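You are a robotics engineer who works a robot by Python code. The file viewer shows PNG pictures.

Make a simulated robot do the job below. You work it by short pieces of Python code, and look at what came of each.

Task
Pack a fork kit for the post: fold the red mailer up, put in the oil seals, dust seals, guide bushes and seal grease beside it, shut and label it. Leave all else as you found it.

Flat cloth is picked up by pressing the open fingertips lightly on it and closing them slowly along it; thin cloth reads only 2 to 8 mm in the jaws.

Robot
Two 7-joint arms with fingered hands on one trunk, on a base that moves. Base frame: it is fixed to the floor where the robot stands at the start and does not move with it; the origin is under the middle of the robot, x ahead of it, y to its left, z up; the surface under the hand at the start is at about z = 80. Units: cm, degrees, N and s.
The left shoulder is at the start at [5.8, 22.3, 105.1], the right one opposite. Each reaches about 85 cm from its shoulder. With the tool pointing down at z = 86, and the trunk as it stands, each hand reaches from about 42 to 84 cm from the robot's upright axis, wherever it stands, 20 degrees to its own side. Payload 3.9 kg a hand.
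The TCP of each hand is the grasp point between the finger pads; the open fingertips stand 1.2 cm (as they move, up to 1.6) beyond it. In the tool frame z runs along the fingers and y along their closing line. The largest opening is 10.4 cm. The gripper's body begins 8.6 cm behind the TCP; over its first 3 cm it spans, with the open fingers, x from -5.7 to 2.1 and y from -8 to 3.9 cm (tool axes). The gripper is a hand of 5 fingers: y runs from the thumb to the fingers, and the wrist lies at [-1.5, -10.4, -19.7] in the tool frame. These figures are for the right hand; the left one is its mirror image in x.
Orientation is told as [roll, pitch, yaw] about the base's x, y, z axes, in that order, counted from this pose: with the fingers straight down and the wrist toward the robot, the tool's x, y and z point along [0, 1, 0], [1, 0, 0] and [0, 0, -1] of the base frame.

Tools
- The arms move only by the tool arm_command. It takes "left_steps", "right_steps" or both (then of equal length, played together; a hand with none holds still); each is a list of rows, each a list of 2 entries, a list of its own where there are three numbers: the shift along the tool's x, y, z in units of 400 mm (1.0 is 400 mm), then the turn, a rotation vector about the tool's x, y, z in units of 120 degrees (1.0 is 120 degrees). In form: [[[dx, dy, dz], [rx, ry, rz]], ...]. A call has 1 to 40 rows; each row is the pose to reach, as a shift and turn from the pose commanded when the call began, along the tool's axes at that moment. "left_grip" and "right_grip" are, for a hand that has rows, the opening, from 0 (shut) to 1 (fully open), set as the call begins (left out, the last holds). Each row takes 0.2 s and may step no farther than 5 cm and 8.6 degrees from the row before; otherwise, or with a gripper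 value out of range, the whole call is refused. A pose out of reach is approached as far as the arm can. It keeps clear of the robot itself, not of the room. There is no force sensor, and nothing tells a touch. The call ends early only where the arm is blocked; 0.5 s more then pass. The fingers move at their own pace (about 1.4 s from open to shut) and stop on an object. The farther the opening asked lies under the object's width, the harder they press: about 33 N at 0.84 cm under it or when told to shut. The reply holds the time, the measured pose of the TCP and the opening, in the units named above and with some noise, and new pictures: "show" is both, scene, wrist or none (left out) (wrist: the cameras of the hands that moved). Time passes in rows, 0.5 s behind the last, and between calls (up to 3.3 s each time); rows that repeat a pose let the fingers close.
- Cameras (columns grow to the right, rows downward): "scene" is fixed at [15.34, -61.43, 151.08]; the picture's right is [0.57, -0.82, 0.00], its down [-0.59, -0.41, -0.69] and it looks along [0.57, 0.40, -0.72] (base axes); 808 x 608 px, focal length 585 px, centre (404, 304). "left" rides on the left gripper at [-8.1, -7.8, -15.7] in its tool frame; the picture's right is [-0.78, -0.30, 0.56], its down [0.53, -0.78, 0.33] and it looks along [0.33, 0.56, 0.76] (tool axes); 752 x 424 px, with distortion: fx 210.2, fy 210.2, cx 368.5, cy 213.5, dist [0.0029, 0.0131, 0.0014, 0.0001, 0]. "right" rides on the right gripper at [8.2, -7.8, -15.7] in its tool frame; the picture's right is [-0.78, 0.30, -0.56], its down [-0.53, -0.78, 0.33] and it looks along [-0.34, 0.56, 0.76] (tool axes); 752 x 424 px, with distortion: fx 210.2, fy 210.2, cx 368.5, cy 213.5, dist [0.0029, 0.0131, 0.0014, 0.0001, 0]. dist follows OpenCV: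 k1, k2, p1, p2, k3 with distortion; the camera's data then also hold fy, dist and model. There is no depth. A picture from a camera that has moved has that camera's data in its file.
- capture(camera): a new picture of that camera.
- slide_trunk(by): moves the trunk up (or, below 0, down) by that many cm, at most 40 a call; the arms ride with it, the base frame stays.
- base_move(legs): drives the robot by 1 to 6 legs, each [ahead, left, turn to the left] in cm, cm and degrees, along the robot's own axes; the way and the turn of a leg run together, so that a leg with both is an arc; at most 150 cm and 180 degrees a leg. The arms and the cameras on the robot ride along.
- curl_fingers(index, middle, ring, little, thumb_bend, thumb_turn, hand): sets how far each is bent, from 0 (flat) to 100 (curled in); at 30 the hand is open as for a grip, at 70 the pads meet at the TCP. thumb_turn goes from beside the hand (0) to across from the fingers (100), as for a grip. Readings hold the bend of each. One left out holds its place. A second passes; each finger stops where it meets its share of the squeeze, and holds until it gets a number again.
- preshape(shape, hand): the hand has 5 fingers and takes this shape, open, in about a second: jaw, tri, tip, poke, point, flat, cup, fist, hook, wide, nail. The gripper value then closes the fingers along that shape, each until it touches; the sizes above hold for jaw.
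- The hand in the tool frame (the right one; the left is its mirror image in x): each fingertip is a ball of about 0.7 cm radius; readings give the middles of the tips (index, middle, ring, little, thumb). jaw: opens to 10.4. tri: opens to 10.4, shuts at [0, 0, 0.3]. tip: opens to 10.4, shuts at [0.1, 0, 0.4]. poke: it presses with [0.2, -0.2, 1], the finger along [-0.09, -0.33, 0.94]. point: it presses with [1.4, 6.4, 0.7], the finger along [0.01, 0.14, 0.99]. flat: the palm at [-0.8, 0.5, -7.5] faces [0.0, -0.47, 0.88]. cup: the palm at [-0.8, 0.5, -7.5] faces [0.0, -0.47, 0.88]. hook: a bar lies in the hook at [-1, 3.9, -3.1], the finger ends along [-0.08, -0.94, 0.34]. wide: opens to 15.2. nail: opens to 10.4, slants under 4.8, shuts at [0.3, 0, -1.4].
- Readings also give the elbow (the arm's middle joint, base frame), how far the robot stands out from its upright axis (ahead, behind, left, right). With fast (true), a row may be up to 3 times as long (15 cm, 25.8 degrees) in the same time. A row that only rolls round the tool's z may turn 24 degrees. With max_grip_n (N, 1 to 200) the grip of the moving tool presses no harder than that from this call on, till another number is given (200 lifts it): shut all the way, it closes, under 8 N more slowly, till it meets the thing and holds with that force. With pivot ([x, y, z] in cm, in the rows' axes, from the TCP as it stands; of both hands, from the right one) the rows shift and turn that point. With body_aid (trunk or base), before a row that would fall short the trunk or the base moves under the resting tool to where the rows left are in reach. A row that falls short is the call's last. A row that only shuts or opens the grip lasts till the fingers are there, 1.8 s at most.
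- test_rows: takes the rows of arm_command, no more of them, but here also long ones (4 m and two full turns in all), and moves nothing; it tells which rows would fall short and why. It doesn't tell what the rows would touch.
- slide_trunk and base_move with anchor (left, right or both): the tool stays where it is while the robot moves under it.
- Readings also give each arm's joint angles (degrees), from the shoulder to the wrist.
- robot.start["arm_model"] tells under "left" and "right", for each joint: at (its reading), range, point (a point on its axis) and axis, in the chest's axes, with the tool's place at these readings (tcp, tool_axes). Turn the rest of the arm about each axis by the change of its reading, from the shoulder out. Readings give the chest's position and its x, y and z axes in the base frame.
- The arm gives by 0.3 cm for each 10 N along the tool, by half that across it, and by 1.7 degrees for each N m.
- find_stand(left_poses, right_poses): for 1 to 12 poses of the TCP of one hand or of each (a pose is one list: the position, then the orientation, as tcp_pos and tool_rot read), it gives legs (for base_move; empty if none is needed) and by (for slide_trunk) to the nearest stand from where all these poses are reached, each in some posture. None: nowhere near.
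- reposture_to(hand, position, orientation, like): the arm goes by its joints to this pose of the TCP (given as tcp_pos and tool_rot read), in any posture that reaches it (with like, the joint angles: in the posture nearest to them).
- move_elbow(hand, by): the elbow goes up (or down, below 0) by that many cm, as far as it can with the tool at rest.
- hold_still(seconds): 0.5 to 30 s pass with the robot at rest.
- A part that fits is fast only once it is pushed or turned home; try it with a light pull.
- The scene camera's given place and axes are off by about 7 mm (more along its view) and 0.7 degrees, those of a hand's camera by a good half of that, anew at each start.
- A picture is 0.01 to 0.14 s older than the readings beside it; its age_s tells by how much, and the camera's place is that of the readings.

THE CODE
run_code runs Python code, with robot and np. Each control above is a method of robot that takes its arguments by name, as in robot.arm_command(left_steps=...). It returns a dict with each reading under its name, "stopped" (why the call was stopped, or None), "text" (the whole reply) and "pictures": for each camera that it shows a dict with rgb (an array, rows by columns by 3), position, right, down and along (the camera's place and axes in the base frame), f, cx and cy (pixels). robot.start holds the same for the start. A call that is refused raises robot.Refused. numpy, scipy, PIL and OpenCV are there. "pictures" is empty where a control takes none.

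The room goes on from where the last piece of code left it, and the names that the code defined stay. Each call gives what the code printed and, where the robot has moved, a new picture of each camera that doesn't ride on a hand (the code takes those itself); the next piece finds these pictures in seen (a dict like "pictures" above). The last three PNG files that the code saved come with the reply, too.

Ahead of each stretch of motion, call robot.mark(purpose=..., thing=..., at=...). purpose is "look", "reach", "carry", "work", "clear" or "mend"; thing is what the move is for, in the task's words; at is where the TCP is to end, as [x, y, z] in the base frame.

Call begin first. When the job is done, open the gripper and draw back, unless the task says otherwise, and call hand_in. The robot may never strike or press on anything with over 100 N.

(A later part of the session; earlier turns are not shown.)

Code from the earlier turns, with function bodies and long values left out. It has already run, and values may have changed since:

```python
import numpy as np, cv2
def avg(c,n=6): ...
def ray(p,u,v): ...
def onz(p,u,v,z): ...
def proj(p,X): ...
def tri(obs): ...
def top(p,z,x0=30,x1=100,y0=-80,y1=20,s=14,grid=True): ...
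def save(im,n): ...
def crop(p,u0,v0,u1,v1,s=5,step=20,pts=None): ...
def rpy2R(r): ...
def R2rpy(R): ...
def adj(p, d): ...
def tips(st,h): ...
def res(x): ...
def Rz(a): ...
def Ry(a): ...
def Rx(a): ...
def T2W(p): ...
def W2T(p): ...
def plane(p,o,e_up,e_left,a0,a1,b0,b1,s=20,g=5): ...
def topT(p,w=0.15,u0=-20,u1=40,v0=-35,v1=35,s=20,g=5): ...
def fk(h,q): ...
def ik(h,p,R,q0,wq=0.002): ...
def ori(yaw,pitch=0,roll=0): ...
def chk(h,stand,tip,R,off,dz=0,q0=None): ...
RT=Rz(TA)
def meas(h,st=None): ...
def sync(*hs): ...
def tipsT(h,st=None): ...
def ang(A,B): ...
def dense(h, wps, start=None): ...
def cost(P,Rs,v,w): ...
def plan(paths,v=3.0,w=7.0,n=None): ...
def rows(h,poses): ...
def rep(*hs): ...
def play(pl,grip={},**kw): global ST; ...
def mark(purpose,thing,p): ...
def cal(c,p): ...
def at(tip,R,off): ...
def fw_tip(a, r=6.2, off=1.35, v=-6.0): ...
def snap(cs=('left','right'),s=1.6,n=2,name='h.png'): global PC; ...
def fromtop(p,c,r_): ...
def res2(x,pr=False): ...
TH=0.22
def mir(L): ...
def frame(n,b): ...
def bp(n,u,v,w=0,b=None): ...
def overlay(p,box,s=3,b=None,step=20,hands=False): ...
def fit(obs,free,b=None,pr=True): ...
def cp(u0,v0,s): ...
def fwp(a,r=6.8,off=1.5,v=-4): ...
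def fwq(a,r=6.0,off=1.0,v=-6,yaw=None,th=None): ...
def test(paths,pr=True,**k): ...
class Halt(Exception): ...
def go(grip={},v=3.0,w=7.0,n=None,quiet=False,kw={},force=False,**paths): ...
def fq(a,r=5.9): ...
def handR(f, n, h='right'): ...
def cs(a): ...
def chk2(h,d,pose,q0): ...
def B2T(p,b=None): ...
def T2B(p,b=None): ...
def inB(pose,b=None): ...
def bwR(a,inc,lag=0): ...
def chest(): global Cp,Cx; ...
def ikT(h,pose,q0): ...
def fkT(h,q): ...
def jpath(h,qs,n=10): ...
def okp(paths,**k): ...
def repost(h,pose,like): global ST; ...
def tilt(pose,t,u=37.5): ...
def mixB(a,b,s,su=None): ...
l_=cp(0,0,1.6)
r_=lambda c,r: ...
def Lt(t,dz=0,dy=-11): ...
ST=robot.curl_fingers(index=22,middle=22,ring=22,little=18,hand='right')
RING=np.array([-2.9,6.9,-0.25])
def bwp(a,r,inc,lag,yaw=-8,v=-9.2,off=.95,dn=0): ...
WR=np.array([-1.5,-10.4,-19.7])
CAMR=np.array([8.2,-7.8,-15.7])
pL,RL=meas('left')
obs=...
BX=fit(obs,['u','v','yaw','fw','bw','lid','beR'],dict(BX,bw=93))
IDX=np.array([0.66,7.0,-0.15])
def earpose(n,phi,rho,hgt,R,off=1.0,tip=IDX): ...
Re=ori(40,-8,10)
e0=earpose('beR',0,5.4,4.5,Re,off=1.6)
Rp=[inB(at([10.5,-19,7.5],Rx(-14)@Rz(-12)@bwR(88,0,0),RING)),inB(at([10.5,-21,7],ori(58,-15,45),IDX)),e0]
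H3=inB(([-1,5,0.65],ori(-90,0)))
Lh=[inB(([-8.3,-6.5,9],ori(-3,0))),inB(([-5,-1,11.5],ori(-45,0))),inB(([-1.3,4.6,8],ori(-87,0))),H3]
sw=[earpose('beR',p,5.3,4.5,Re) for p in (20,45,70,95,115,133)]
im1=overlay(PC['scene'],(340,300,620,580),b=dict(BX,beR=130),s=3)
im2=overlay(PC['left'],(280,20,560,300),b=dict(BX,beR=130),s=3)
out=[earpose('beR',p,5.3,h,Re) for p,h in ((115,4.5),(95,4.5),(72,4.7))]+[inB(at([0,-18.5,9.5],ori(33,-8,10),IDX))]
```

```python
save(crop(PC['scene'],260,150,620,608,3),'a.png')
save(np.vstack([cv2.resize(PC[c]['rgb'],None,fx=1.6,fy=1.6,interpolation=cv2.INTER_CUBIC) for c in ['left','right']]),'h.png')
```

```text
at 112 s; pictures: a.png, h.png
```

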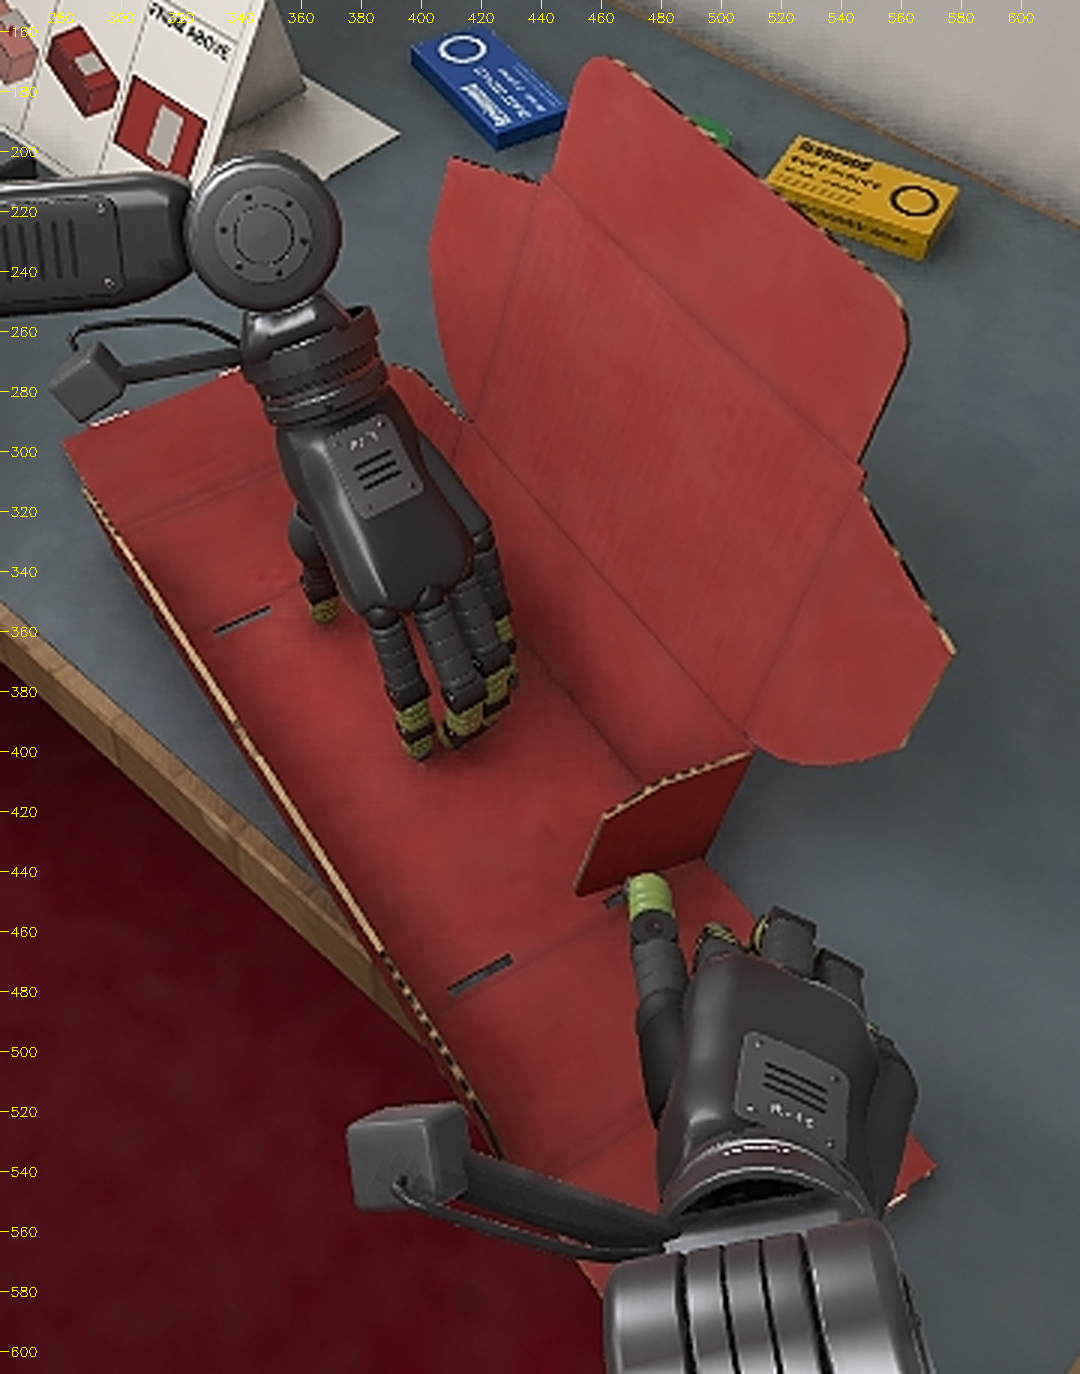

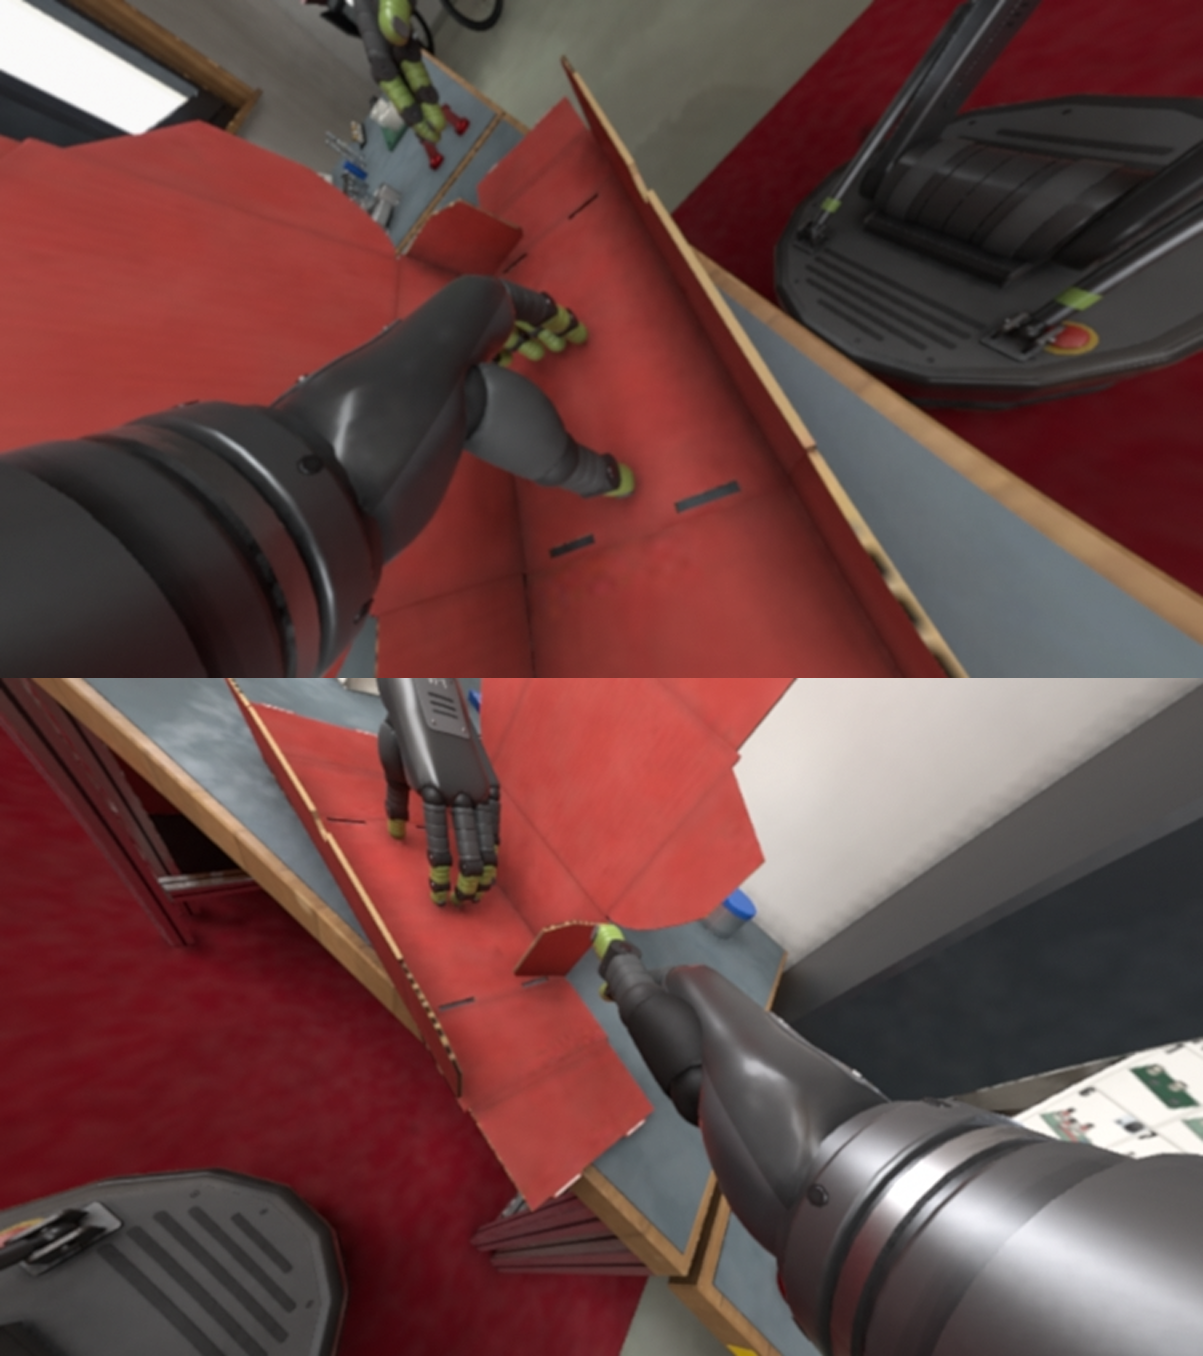

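```python
a=cp(260,150,3)
obs=[('scene','iL',-7.15,28,a(62,440)),('scene','iR',7.1,-28,a(937,1167)),('scene','base',-4.1,-11.45,a(480,974)),('scene','base',-4.1,11.45,a(242,620)),('scene','wiL',27.25,17.75,a(451,159)),('scene','wiR',27.25,-17.75,a(954,651)),('scene','beR',13.65,-19,a(603,816)),('scene','beR',8.05,-19,a(575,893)),('scene','beR',15.25,-11.78,a(751,753)),('scene','fw',-15.42,-11.78,a(383,949)),('scene','feL',-13.65,19,a(85,488)),
('left','base',-4.1,11.45,l_(707,497)),('left','base',4.1,11.45,l_(572,546)),('left','base',-4.1,-11.45,l_(583,207)),('left','fw',-15.42,11.78,l_(808,451)),('left','feR',-13.65,-19,l_(562,57)),('left','beR',8.05,-19,l_(523,231)),
('right','iR',-7.15,-28,r_(532,1210)),('right','iR',7.1,-28,r_(653,1109)),('right','base',-4.1,-11.45,r_(457,1003)),('right','beR',8.05,-19,r_(514,972)),('right','beR',13.65,-19,r_(546,928)),('right','wiR',27.25,-17.75,r_(764,861)),('right','fw',-15.42,-11.78,r_(401,958))]
BX=fit(obs,['u','v','yaw','fw','bw','lid','beR'],dict(BX,bw=85,beR=100,yaw=-16))
print(bp('beR',8.05,-19),T2B(bp('beR',8.05,-19)),T2B(bp('beR',13.65,-19)),T2B(tipsT('left')))
```

```text
{'u': -1.7, 'v': 5.1, 'yaw': -15.3, 'fw': 79.3, 'bw': 77.5, 'lid': -1.2, 'beR': 93.7} res [-0.8  1.2 -0.6 -1.   0.  -0.6 -0.1 -0.3 -0.3 -2.2  0.  -1.4  0.3 -0.4 -0.9  0.9 -0.1 -2.1 -0.7 -1.2 -1.  -1.8 -2.4 -0.2 -3.6  0.9 -2.  -1.7 -0.7
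 -4.2 -3.1 -1.2 -0.8 -1.9 -0.5  1.8  1.  -0.  -0.4 -0.8 -1.6  0.9 -1.  -0.8  3.6 -4.  -2.4 -3.2]
[-3.96 -6.01  2.17] [  0.7  -11.31   2.17] [  1.91 -11.31   7.64] [[-0.67  0.03  0.99]
 [ 0.97 -0.5   1.04]
 [ 2.7  -0.53  1.48]
 [ 4.1  -0.22  2.96]
 [-0.61  9.51  1.03]]
at 112 s; pictures: none, as the robot has not moved
```

```python
def fe(p,rho=4.8,off=1.0,h=4.5): return earpose('feR',p,rho,h,ori(np.interp(p,[0,120],[40,28]),np.interp(p,[0,45,90],[-30,-22,-8]),10),off=off)
Rp=[inB(at([-7,-19.5,10.2],ori(40,-22,10),IDX)),inB(at([-11.5,-18,8.5],ori(42,-30,10),IDX)),fe(0,off=2.2)]
sw=[fe(p) for p in (15,40,65,90,108,124)]
for p,R in Rp+sw: print(T2B(p+R@IDX),T2B(p+R@np.array([-2.85,7.1,-.45])),T2B(p+R@np.array([4.1,5.7,-4.67])),T2B(p+R@CAMR))
if test(dict(right=Rp+sw)):
    mark('reach','red mailer front right corner flap',Rp[-1][0]);go(right=Rp,v=2.8)
    mark('work','red mailer front right corner flap',sw[-1][0]);go(right=sw,v=1.3)
    snap((),n=1);im1=overlay(PC['scene'],(340,320,620,600),b=dict(BX,feR=128),s=3);im2=overlay(PC['left'],(260,20,540,300),b=dict(BX,feR=128),s=3)
    out=[fe(105),fe(85),fe(66,off=1.4)]
    mark('clear','red mailer front right corner flap',out[-1][0]);go(right=out,v=2)
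    snap((),n=1)
    save(np.vstack([np.hstack([im1,im2]),np.hstack([overlay(PC['scene'],(340,320,620,600),b=dict(BX,feR=85),s=3),overlay(PC['left'],(260,20,540,300),b=dict(BX,feR=85),s=3)])]),'a.png')
```

```text
[ -7.  -19.5  10.2] [ -4.58 -22.05   9.95] [-11.05 -19.5   14.39] [-25.32 -28.7   20.07]
[-11.5 -18.    8.5] [ -8.97 -20.44   8.28] [-15.95 -18.51  12.22] [-30.36 -28.63  15.5 ]
[-10.64 -16.58   4.24] [ -8.2  -19.11   4.01] [-15.11 -16.93   7.96] [-29.87 -26.54  11.23]
[ -8.21 -16.68   4.69] [ -5.84 -19.28   4.46] [-12.55 -16.8    8.58] [-27.42 -25.91  12.66]
[ -6.2  -16.1    5.07] [ -3.97 -18.81   4.82] [-10.29 -15.85   9.22] [-25.24 -24.09  14.63]
[ -4.62 -14.71   5.37] [ -2.53 -17.54   5.09] [ -8.25 -13.99   9.87] [-22.88 -21.13  17.34]
[ -3.77 -12.78   5.53] [ -1.84 -15.71   5.23] [ -6.81 -11.57  10.35] [-20.74 -17.47  19.93]
[ -3.69 -11.25   5.54] [ -1.86 -14.24   5.25] [-6.7  -9.95 10.36] [-20.81 -15.4   19.95]
[-4.02 -9.92  5.48] [ -2.25 -12.96   5.19] [-7.   -8.56 10.3 ] [-21.22 -13.72  19.88]
12 rows: right hand would fall short: row 2, 3, 4, 5, 6 (row 2: joint 4 at its end (1 is at the shoulder); short by 0.9 cm and 1.0 degrees; another posture of the arm reaches the last pose; with body_aid the robot looks for a place from which the rows are in reach)
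at 112 s; pictures: scene
```

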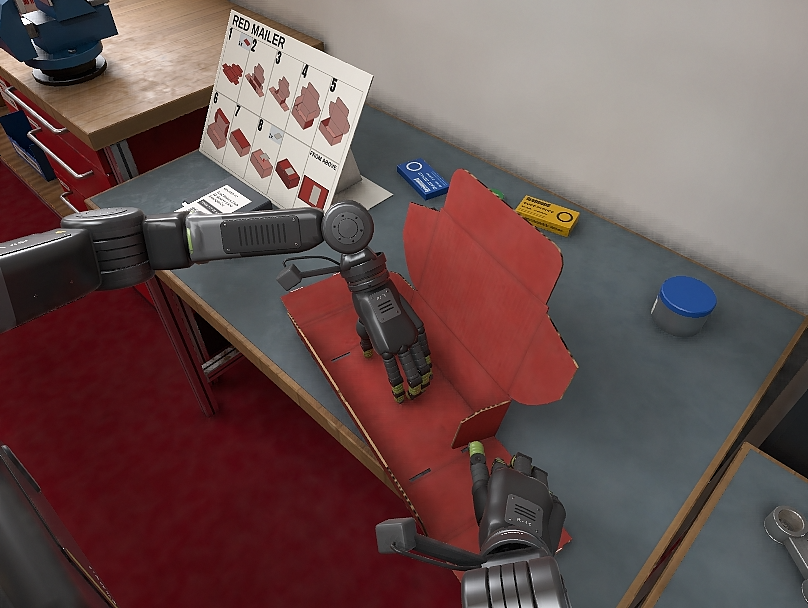

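```python
def fe(p,rho=4.8,off=1.0,h=4.4): return earpose('feR',p,rho,h,ori(np.interp(p,[0,40,120],[56,42,28]),np.interp(p,[0,45,90],[-35,-25,-8]),10),off=off)
Rp=[inB(at([-4.5,-22,7.5],ori(52,-25,10),IDX)),inB(at([-12.5,-21,5.2],ori(62,-37,10),IDX)),fe(0,rho=4.2,off=4.6)]
sw=[fe(8,4.1,3.2),fe(22,4.2,2.0),fe(42,4.5,1.1)]+[fe(p) for p in (65,90,108,124)]
for p,R in Rp+sw: print(T2B(p+R@IDX),T2B(p+R@np.array([-2.85,7.1,-.45])),T2B(p+R@np.array([4.1,5.7,-4.67])),T2B(p+R@CAMR))
if test(dict(right=Rp+sw),v=1.5):
    mark('reach','red mailer front right corner flap',Rp[-1][0]);go(right=Rp,v=2.8)
    mark('work','red mailer front right corner flap',sw[-1][0]);go(right=sw,v=1.3)
    snap((),n=1);im1=overlay(PC['scene'],(340,320,620,600),b=dict(BX,feR=128),s=3);im2=overlay(PC['left'],(260,20,540,300),b=dict(BX,feR=128),s=3)
    out=[fe(105),fe(85),fe(66,off=1.4)]
    mark('clear','red mailer front right corner flap',out[-1][0]);go(right=out,v=2)
    snap((),n=1)
    save(np.vstack([np.hstack([im1,im2]),np.hstack([overlay(PC['scene'],(340,320,620,600),b=dict(BX,feR=85),s=3),overlay(PC['left'],(260,20,540,300),b=dict(BX,feR=85),s=3)])]),'a.png')
```

```text
[ -4.5 -22.    7.5] [ -1.6  -23.98   7.26] [ -8.59 -23.01  11.53] [-20.81 -35.2   16.31]
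[-12.5 -21.    5.2] [ -9.28 -22.41   5.01] [-16.71 -23.38   8.45] [-26.92 -38.05   9.57]
[-12.98 -15.98   3.69] [ -9.93 -17.72   3.49] [-17.36 -17.81   7.08] [-29.01 -31.29   8.82]
[-11.02 -16.29   4.06] [ -8.05 -18.18   3.86] [-15.41 -17.81   7.57] [-27.67 -30.66   9.86]
[ -8.74 -16.42   4.49] [ -5.96 -18.58   4.27] [-13.12 -17.42   8.21] [-26.33 -29.07  11.45]
[ -6.31 -15.86   4.95] [ -3.81 -18.33   4.71] [-10.55 -16.15   8.94] [-24.8  -25.98  13.52]
[ -4.6  -14.71   5.27] [ -2.31 -17.38   5.  ] [ -8.37 -14.33   9.7 ] [-22.62 -22.63  16.69]
[ -3.75 -12.78   5.43] [ -1.7  -15.64   5.14] [ -6.84 -11.69  10.25] [-20.53 -18.13  19.83]
[ -3.67 -11.25   5.45] [ -1.79 -14.21   5.15] [-6.7  -9.99 10.26] [-20.73 -15.67  19.85]
[-4.   -9.92  5.38] [ -2.23 -12.96   5.09] [-6.98 -8.56 10.2 ] [-21.21 -13.72  19.79]
25 rows: every row is in reach
right tcp [-22.34 -10.96  -0.47] rpy [  9.9 -35.   41.1] err [-0.12  0.05  0.07] 0.3 open 4.26 q [-25  56 -27 130  30  -3   6] elbow [-54. -48.  18.]
right tcp [-14.83  -5.55   4.09] rpy [10.  -8.  12.6] err [-0.11 -0.   -0.06] 0.1 open 3.93 q [  2  15 -30 138   3 -84  28] elbow [-45. -29.   4.]
right tcp [-16.3  -11.2    2.97] rpy [ 10. -17.  22.] err [-0.24  0.02  0.03] 0.2 open 3.63 q [-12  32 -17 140  20 -58  18] elbow [-52. -38.   8.]
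at 121 s; pictures: scene, a.png
```

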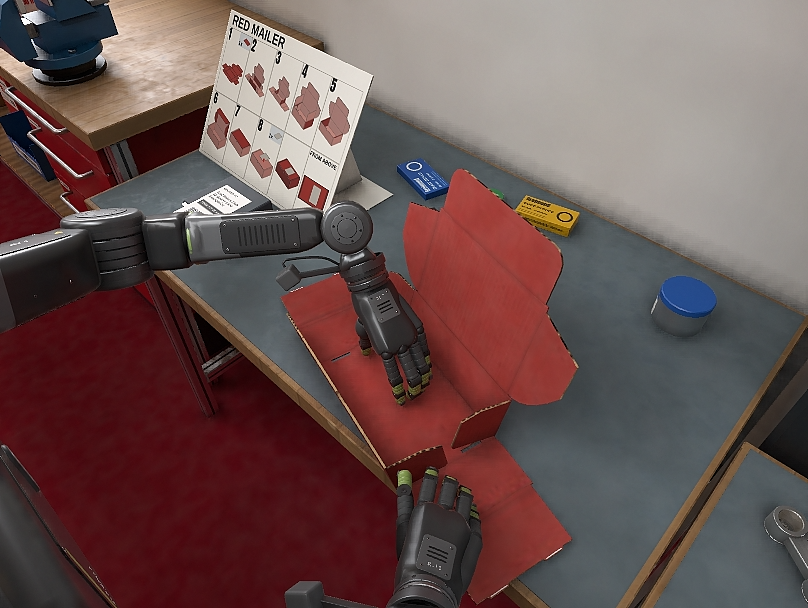

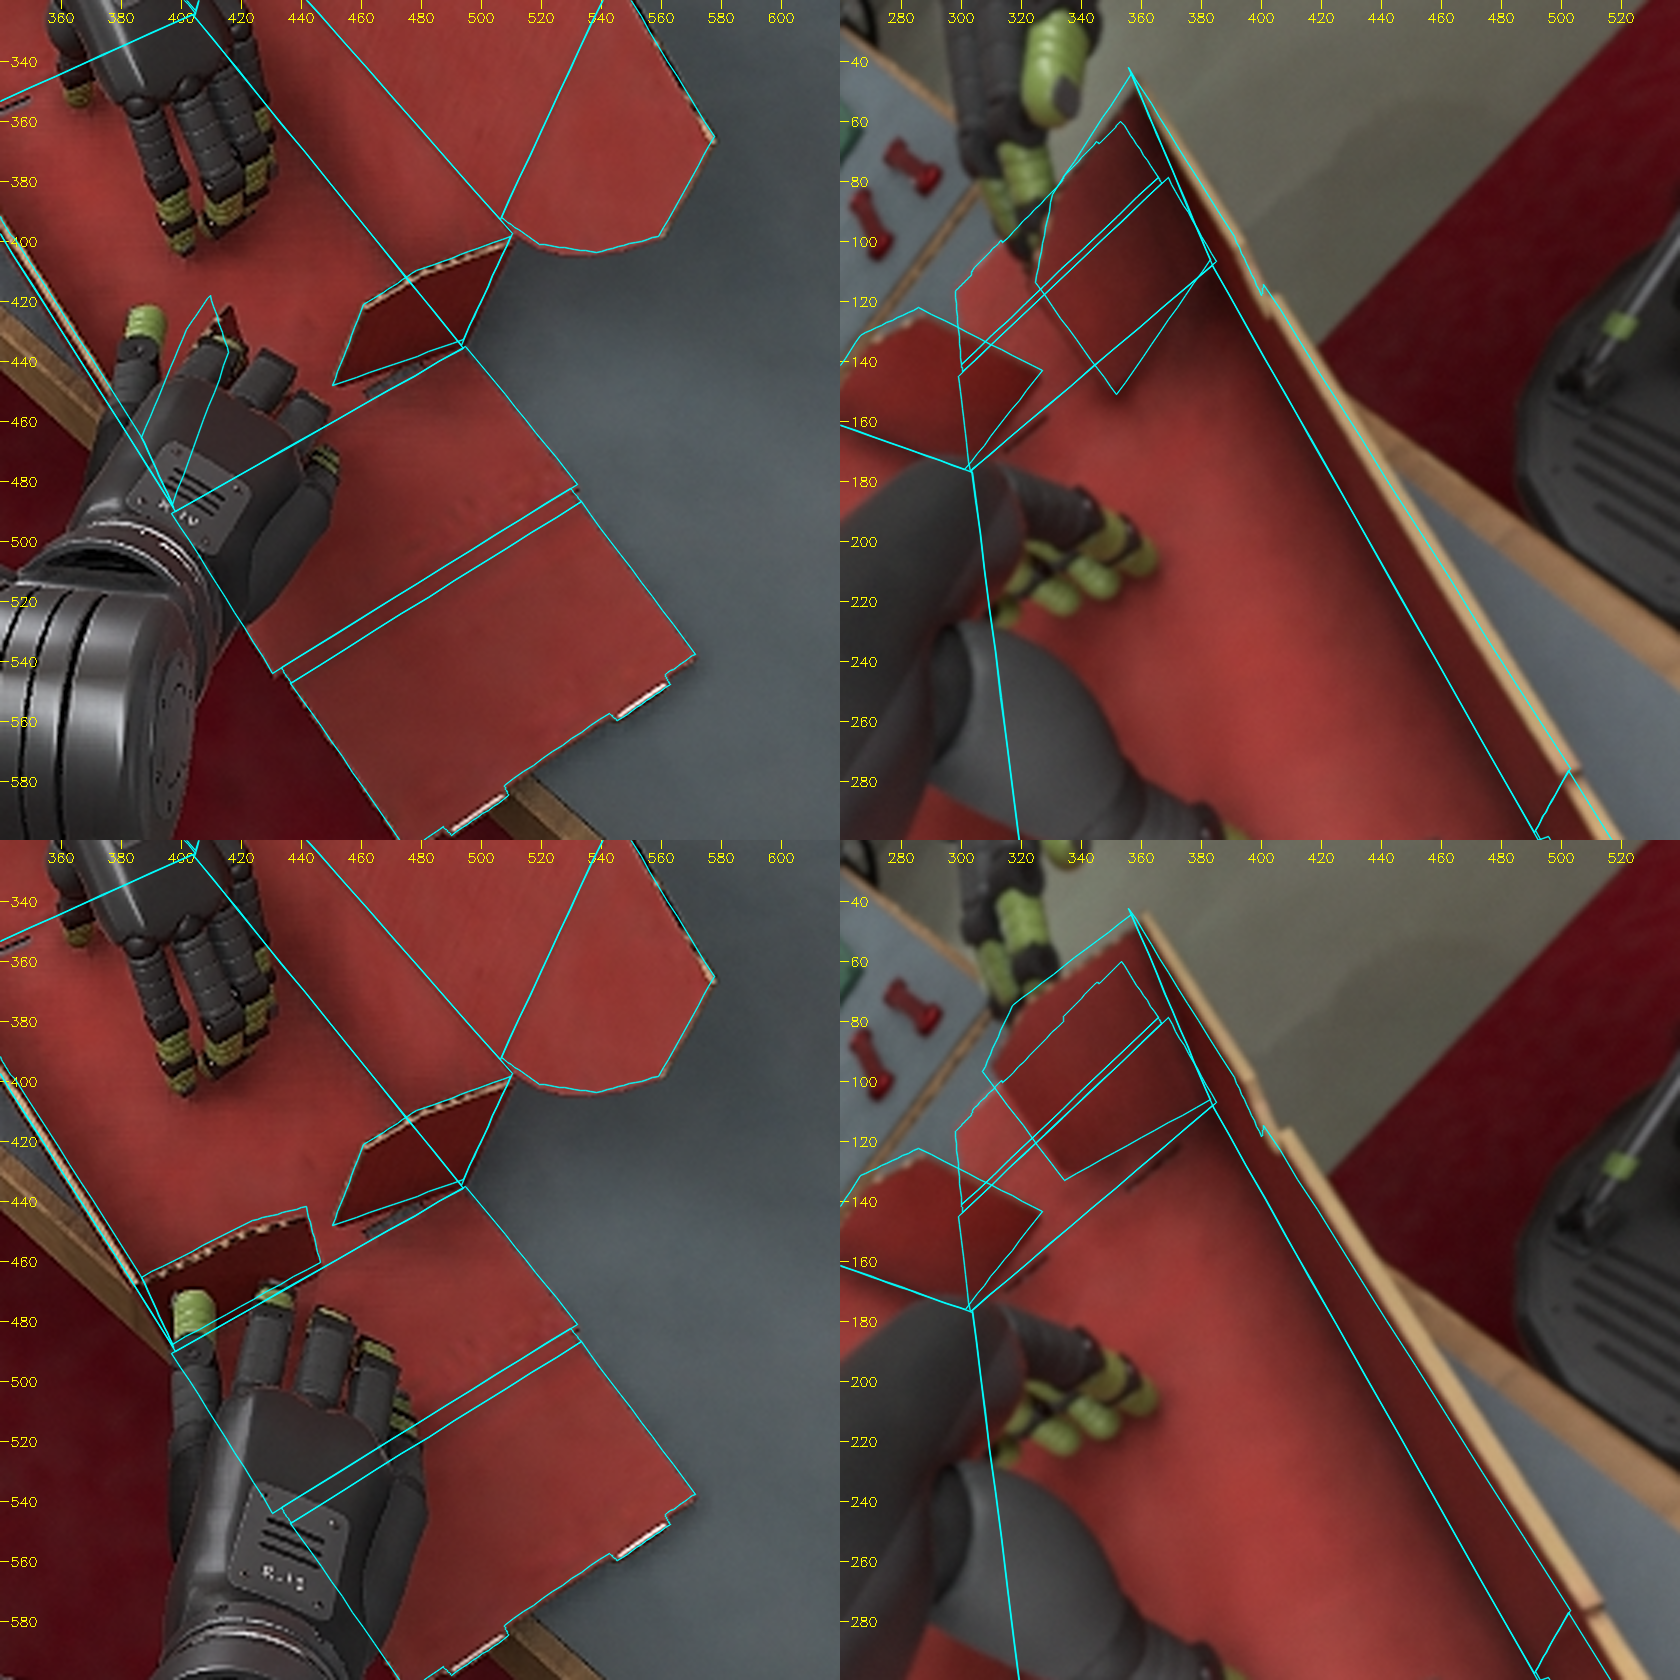

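```python
BX.update(feR=79,beR=92,fw=78)
def jaw(g,h='right'):
    s=1 if h=='right' else -1
    return np.array([[.6*s,.65+5.2*g,.38],[-1.1*s,.7+5.2*g,.4],[0,-.8-5.15*g,.25]])
def side_tip(a,be,l=4.8,u=-3.2,off=1.0,sg=-1):
    e=lambda t:np.array([0,sg*cs(t)[0],cs(t)[1]]);n=lambda t:np.array([0,-sg*cs(t)[1],cs(t)[0]])
    return np.array([u,sg*11.95,TH])+7.9*e(a)+.7*e(a+be/2)+l*e(a+be)-off*n(a+be)
J1=jaw(1)
pre=[inB(at([-7,-20.5,6],ori(50,-35,5),IDX)),inB(at([-12.5,-24,2.5],ori(38,-55,0),IDX))]
und=[inB(at([-10.5,-24,-1.4],ori(30,-62),J1[0])),inB(at([-6.0,-23.8,-1.6],ori(30,-62),J1[0]))]
lift=[inB(at(side_tip(a,b,l,u),ori(y,t),J1[0])) for a,b,l,u,y,t in [(8,4,3.6,-5.7,31,-62),(20,10,3.9,-5.0,36,-62),(38,20,4.3,-4.5,48,-62),(58,25,4.7,-4,63,-58),(78,28,5.0,-3.6,77,-54)]]
for p,R in und+lift: print(T2B(p+R@J1[0]),'thumbT',p+R@J1[2],'wristT',p+R@WR,'camT',p+R@CAMR)
test(dict(right=pre+und+lift),v=2.5)
```

```text
[-10.5 -24.   -1.4] thumbT [-23.43 -17.3  -11.76] wristT [-42.11 -23.76  -6.32] camT [-39.98 -13.17  -5.9 ]
[ -6.  -23.8  -1.6] thumbT [-19.04 -18.3  -11.96] wristT [-37.72 -24.75  -6.52] camT [-35.58 -14.16  -6.1 ]
[ -5.7  -24.19   1.21] thumbT [-18.82 -18.85  -9.15] wristT [-37.38 -25.62  -3.71] camT [-35.43 -15.    -3.29]
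[ -5.   -23.89   4.3 ] thumbT [-17.86 -19.19  -6.06] wristT [-35.76 -27.56  -0.62] camT [-34.74 -16.8   -0.2 ]
[ -4.5  -21.77   8.72] thumbT [-16.17 -18.28  -1.64] wristT [-31.94 -30.19   3.8 ] camT [-33.19 -19.46   4.22]
[ -4.   -17.94  12.12] thumbT [-14.09 -16.26   2.18] wristT [-25.95 -31.53   8.98] camT [-29.91 -21.48   9.07]
[ -3.6  -13.15  13.73] thumbT [-11.41 -13.13   4.26] wristT [-18.98 -30.35  12.39] camT [-25.26 -21.56  12.14]
20 rows: every row is in reach
at 121 s; pictures: scene
```

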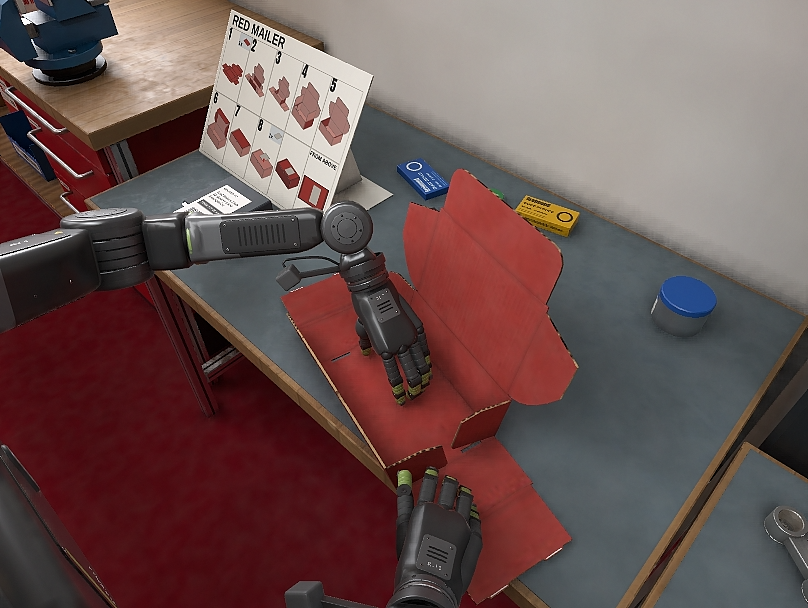

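```python
und=[inB(at([-10.5,-24,-2.4],ori(30,-62),J1[0])),inB(at([-5.4,-23.8,-2.6],ori(30,-62),J1[0]))]
lift=[inB(at(side_tip(a,b,l,u,off),ori(y,t),J1[0])) for a,b,l,u,y,t,off in [(8,4,3.6,-5.2,31,-62,2),(20,10,3.9,-4.4,36,-62,1.8),(38,20,4.3,-4.0,48,-62,1.4),(58,25,4.7,-3.7,63,-58,1.1),(78,28,5.0,-3.5,77,-54,1.0)]]
mark('reach','red mailer right side wall',und[-1][0])
go(right=pre,v=2.8)
ST=robot.preshape(shape='jaw',hand='right')
go(right=und,v=2.2,grip=dict(right=1.0))
mark('work','red mailer right side wall',lift[-1][0])
go(right=lift,v=1.6,w=6);rep('left');print(T2B(tipsT('right')))
snap(n=1)
save(overlay(PC['scene'],(300,280,640,608),b=dict(BX,oR=78,sR=14,iR=14,feR=88),s=4),'a.png')
```

```text
right tcp [-23.5  -16.89  -3.16] rpy [ -0.4 -54.9  23.1] err [-0.12 -0.01  0.16] 0.3 open 3.63 q [-45  30 -13 115  18  30  -7] elbow [-67. -38.  15.]
right tcp [-15.97 -17.85  -7.5 ] rpy [ -0.7 -61.9  15.4] err [-0.   -0.04  0.09] 0.4 open 10.31 q [-29  21 -15  97  17  39  -7] elbow [-61. -33.   9.]
right tcp [ -9.93 -10.09   9.24] rpy [ -0.1 -53.9  61.7] err [-0.18  0.16  0.02] 0.1 open 10.15 q [ 22  63 -54 115   9  21  42] elbow [-40. -50.  21.]
left tcp [-0.62  9.77  1.53] rpy [   0.2   -0.4 -102.8] err [0.16 0.02 0.88] 0.5 open 9.18 q [ 62  30 -66  76  97 -74 -68] elbow [-21.  38.  21.]
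[[ -3.7  -13.13  13.94]
 [ -2.   -13.4   13.76]
 [ -0.45 -14.03  14.13]
 [  0.59 -16.06  14.81]
 [ -4.72 -20.17   4.27]]
at 130 s; pictures: scene, h.png, a.png
```

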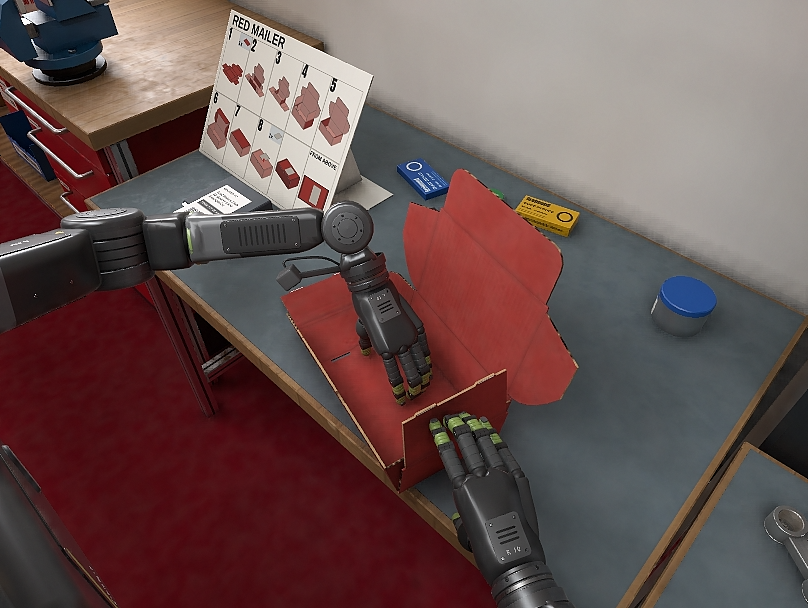

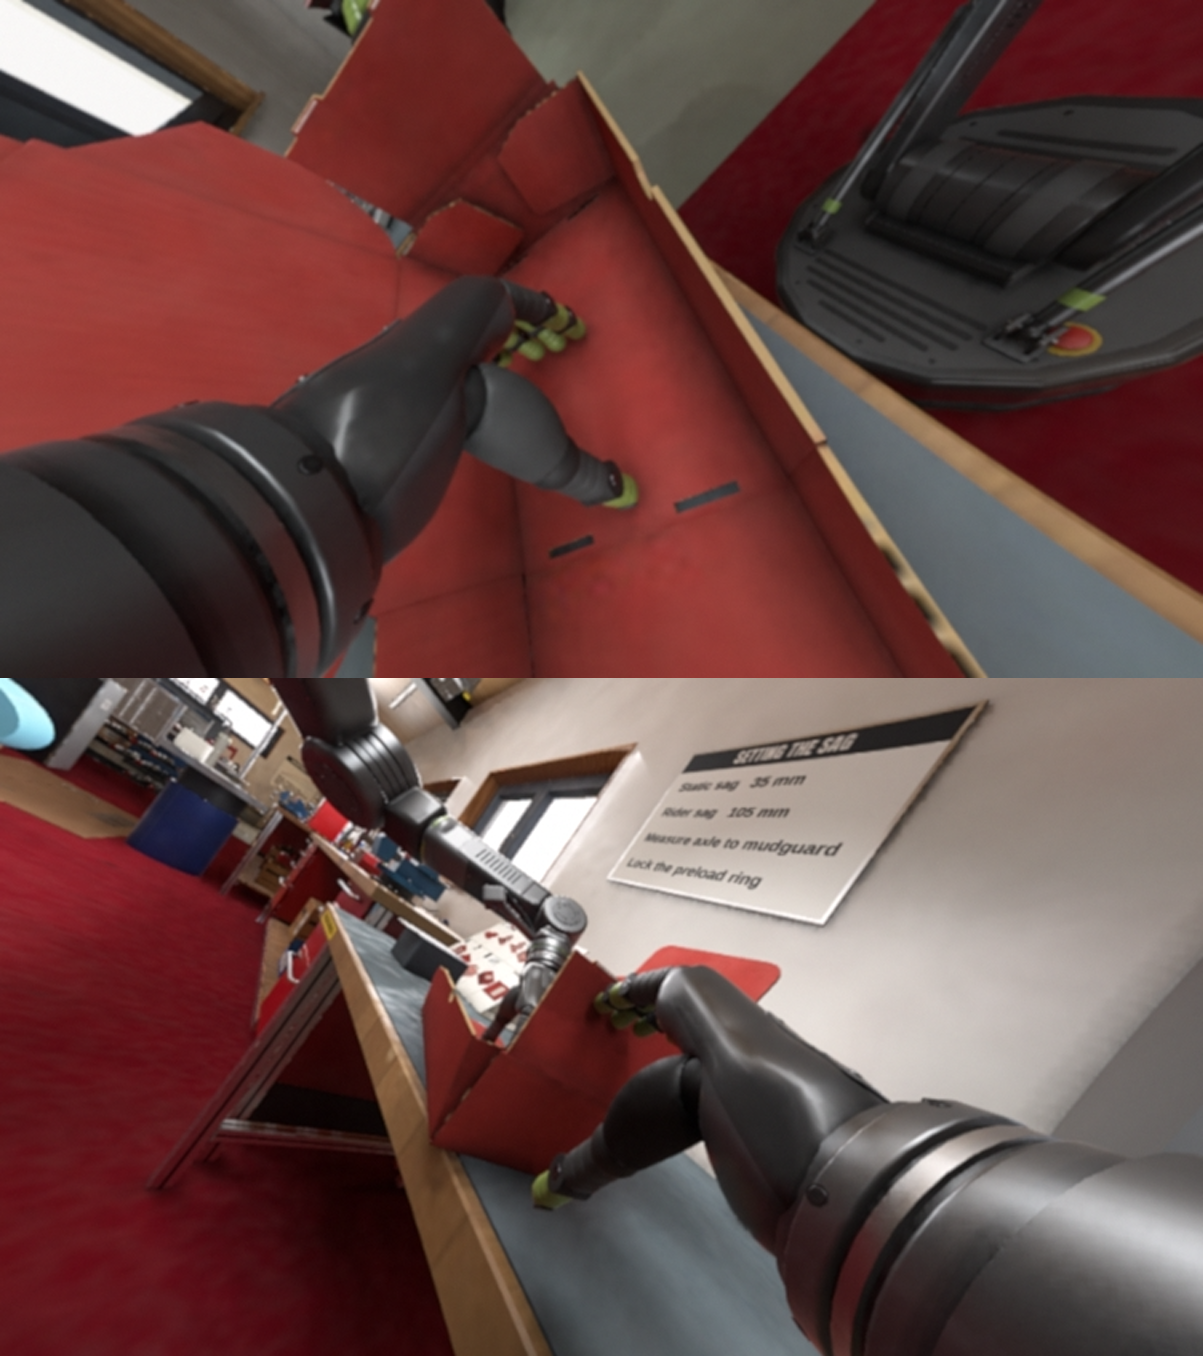

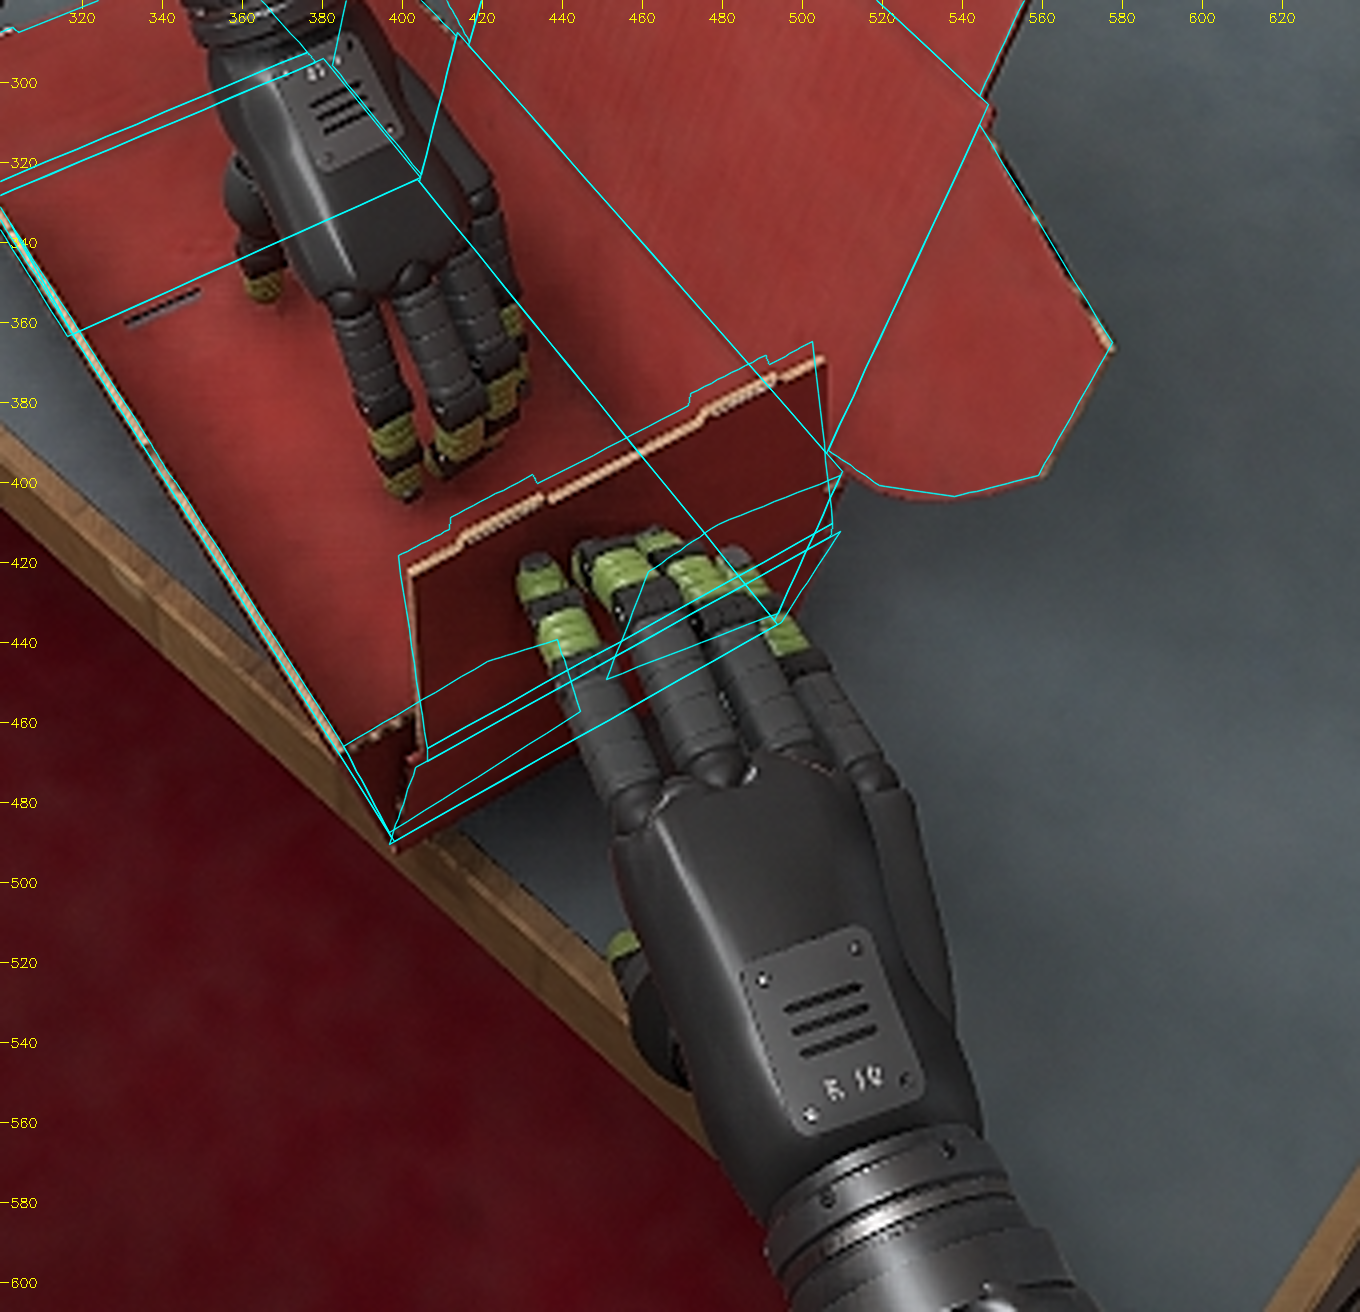

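```python
def rowsgo(h,poses,grip=None,kw={}):
    r=robot.test_rows(**{h+'_steps':rows(h,poses)})
    if 'short' in r['text']: print(r['text']);raise Halt('reach')
    ok=play({h:poses},{} if grip is None else {h:grip},**kw)
    if 'short' in ST['text']: print(ST['text']);sync(h)
    rep(h)
def sp(a,be,g,yaw,th,l=5.2,u=-3.2,off=1.0): return inB(at(side_tip(a,be,l,u,off),ori(yaw,th),jaw(g)[0]))
seq=[sp(82,26,.76,80,-53,u=-3.5),sp(87,28,.65,83,-51),sp(90,35,.65,86,-49),sp(90,47,.65,88,-46),sp(90,60,.65,90,-43),sp(90,73,.65,90,-40),sp(90,86,.65,90,-36),sp(90,96,.65,90,-33),sp(90,101,.65,90,-31)]
for p,R in seq: print(T2B(p+R@jaw(.65)[0]),T2B(p+R@jaw(.65)[2]))
mark('work','red mailer right side wall (roll it over)',seq[-1][0])
rowsgo('right',seq,.65);rep('left');print(T2B(tipsT('right')))
snap(n=1)
save(np.hstack([overlay(PC['scene'],(340,340,580,560),b=dict(BX,oR=90,sR=50,iR=50,feR=90,beR=90),s=4),crop(PC['left'],230,0,450,220,4)]),'a.png')
```

```text
[ -3.56 -12.67  13.54] [ -3.84 -17.72   7.09]
[ -3.2  -10.94  13.93] [ -3.24 -16.22   7.66]
[-3.2  -9.58 13.62] [ -2.98 -15.07   7.53]
[-3.2  -8.55 13.04] [ -2.8  -14.34   7.25]
[-3.2  -7.6  12.19] [ -2.6  -13.67   6.71]
[-3.2  -6.85 11.16] [ -2.6 -13.2   6. ]
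[-3.2  -6.36  9.99] [ -2.6  -13.05   5.29]
[-3.2  -6.15  9.04] [ -2.6  -13.08   4.69]
[-3.2  -6.11  8.55] [ -2.6  -13.19   4.45]
right tcp [-6.75 -3.64  7.08] rpy [ -0.1 -31.3  74.8] err [-0.01  0.    0.28] 0.3 open 6.81 q [  80   51 -107  108  -16   12   83] elbow [-25. -46.  30.]
left tcp [-0.6   9.78  1.52] rpy [   0.2   -0.5 -102.8] err [0.18 0.03 0.87] 0.5 open 9.19 q [ 62  30 -66  76  97 -74 -68] elbow [-21.  38.  21.]
[[ -3.25  -6.13   8.82]
 [ -1.45  -6.05   8.92]
 [  0.03  -6.28   9.18]
 [  1.66  -6.76  10.4 ]
 [ -2.61 -13.2    4.69]]
at 132 s; pictures: scene, h.png, a.png
```

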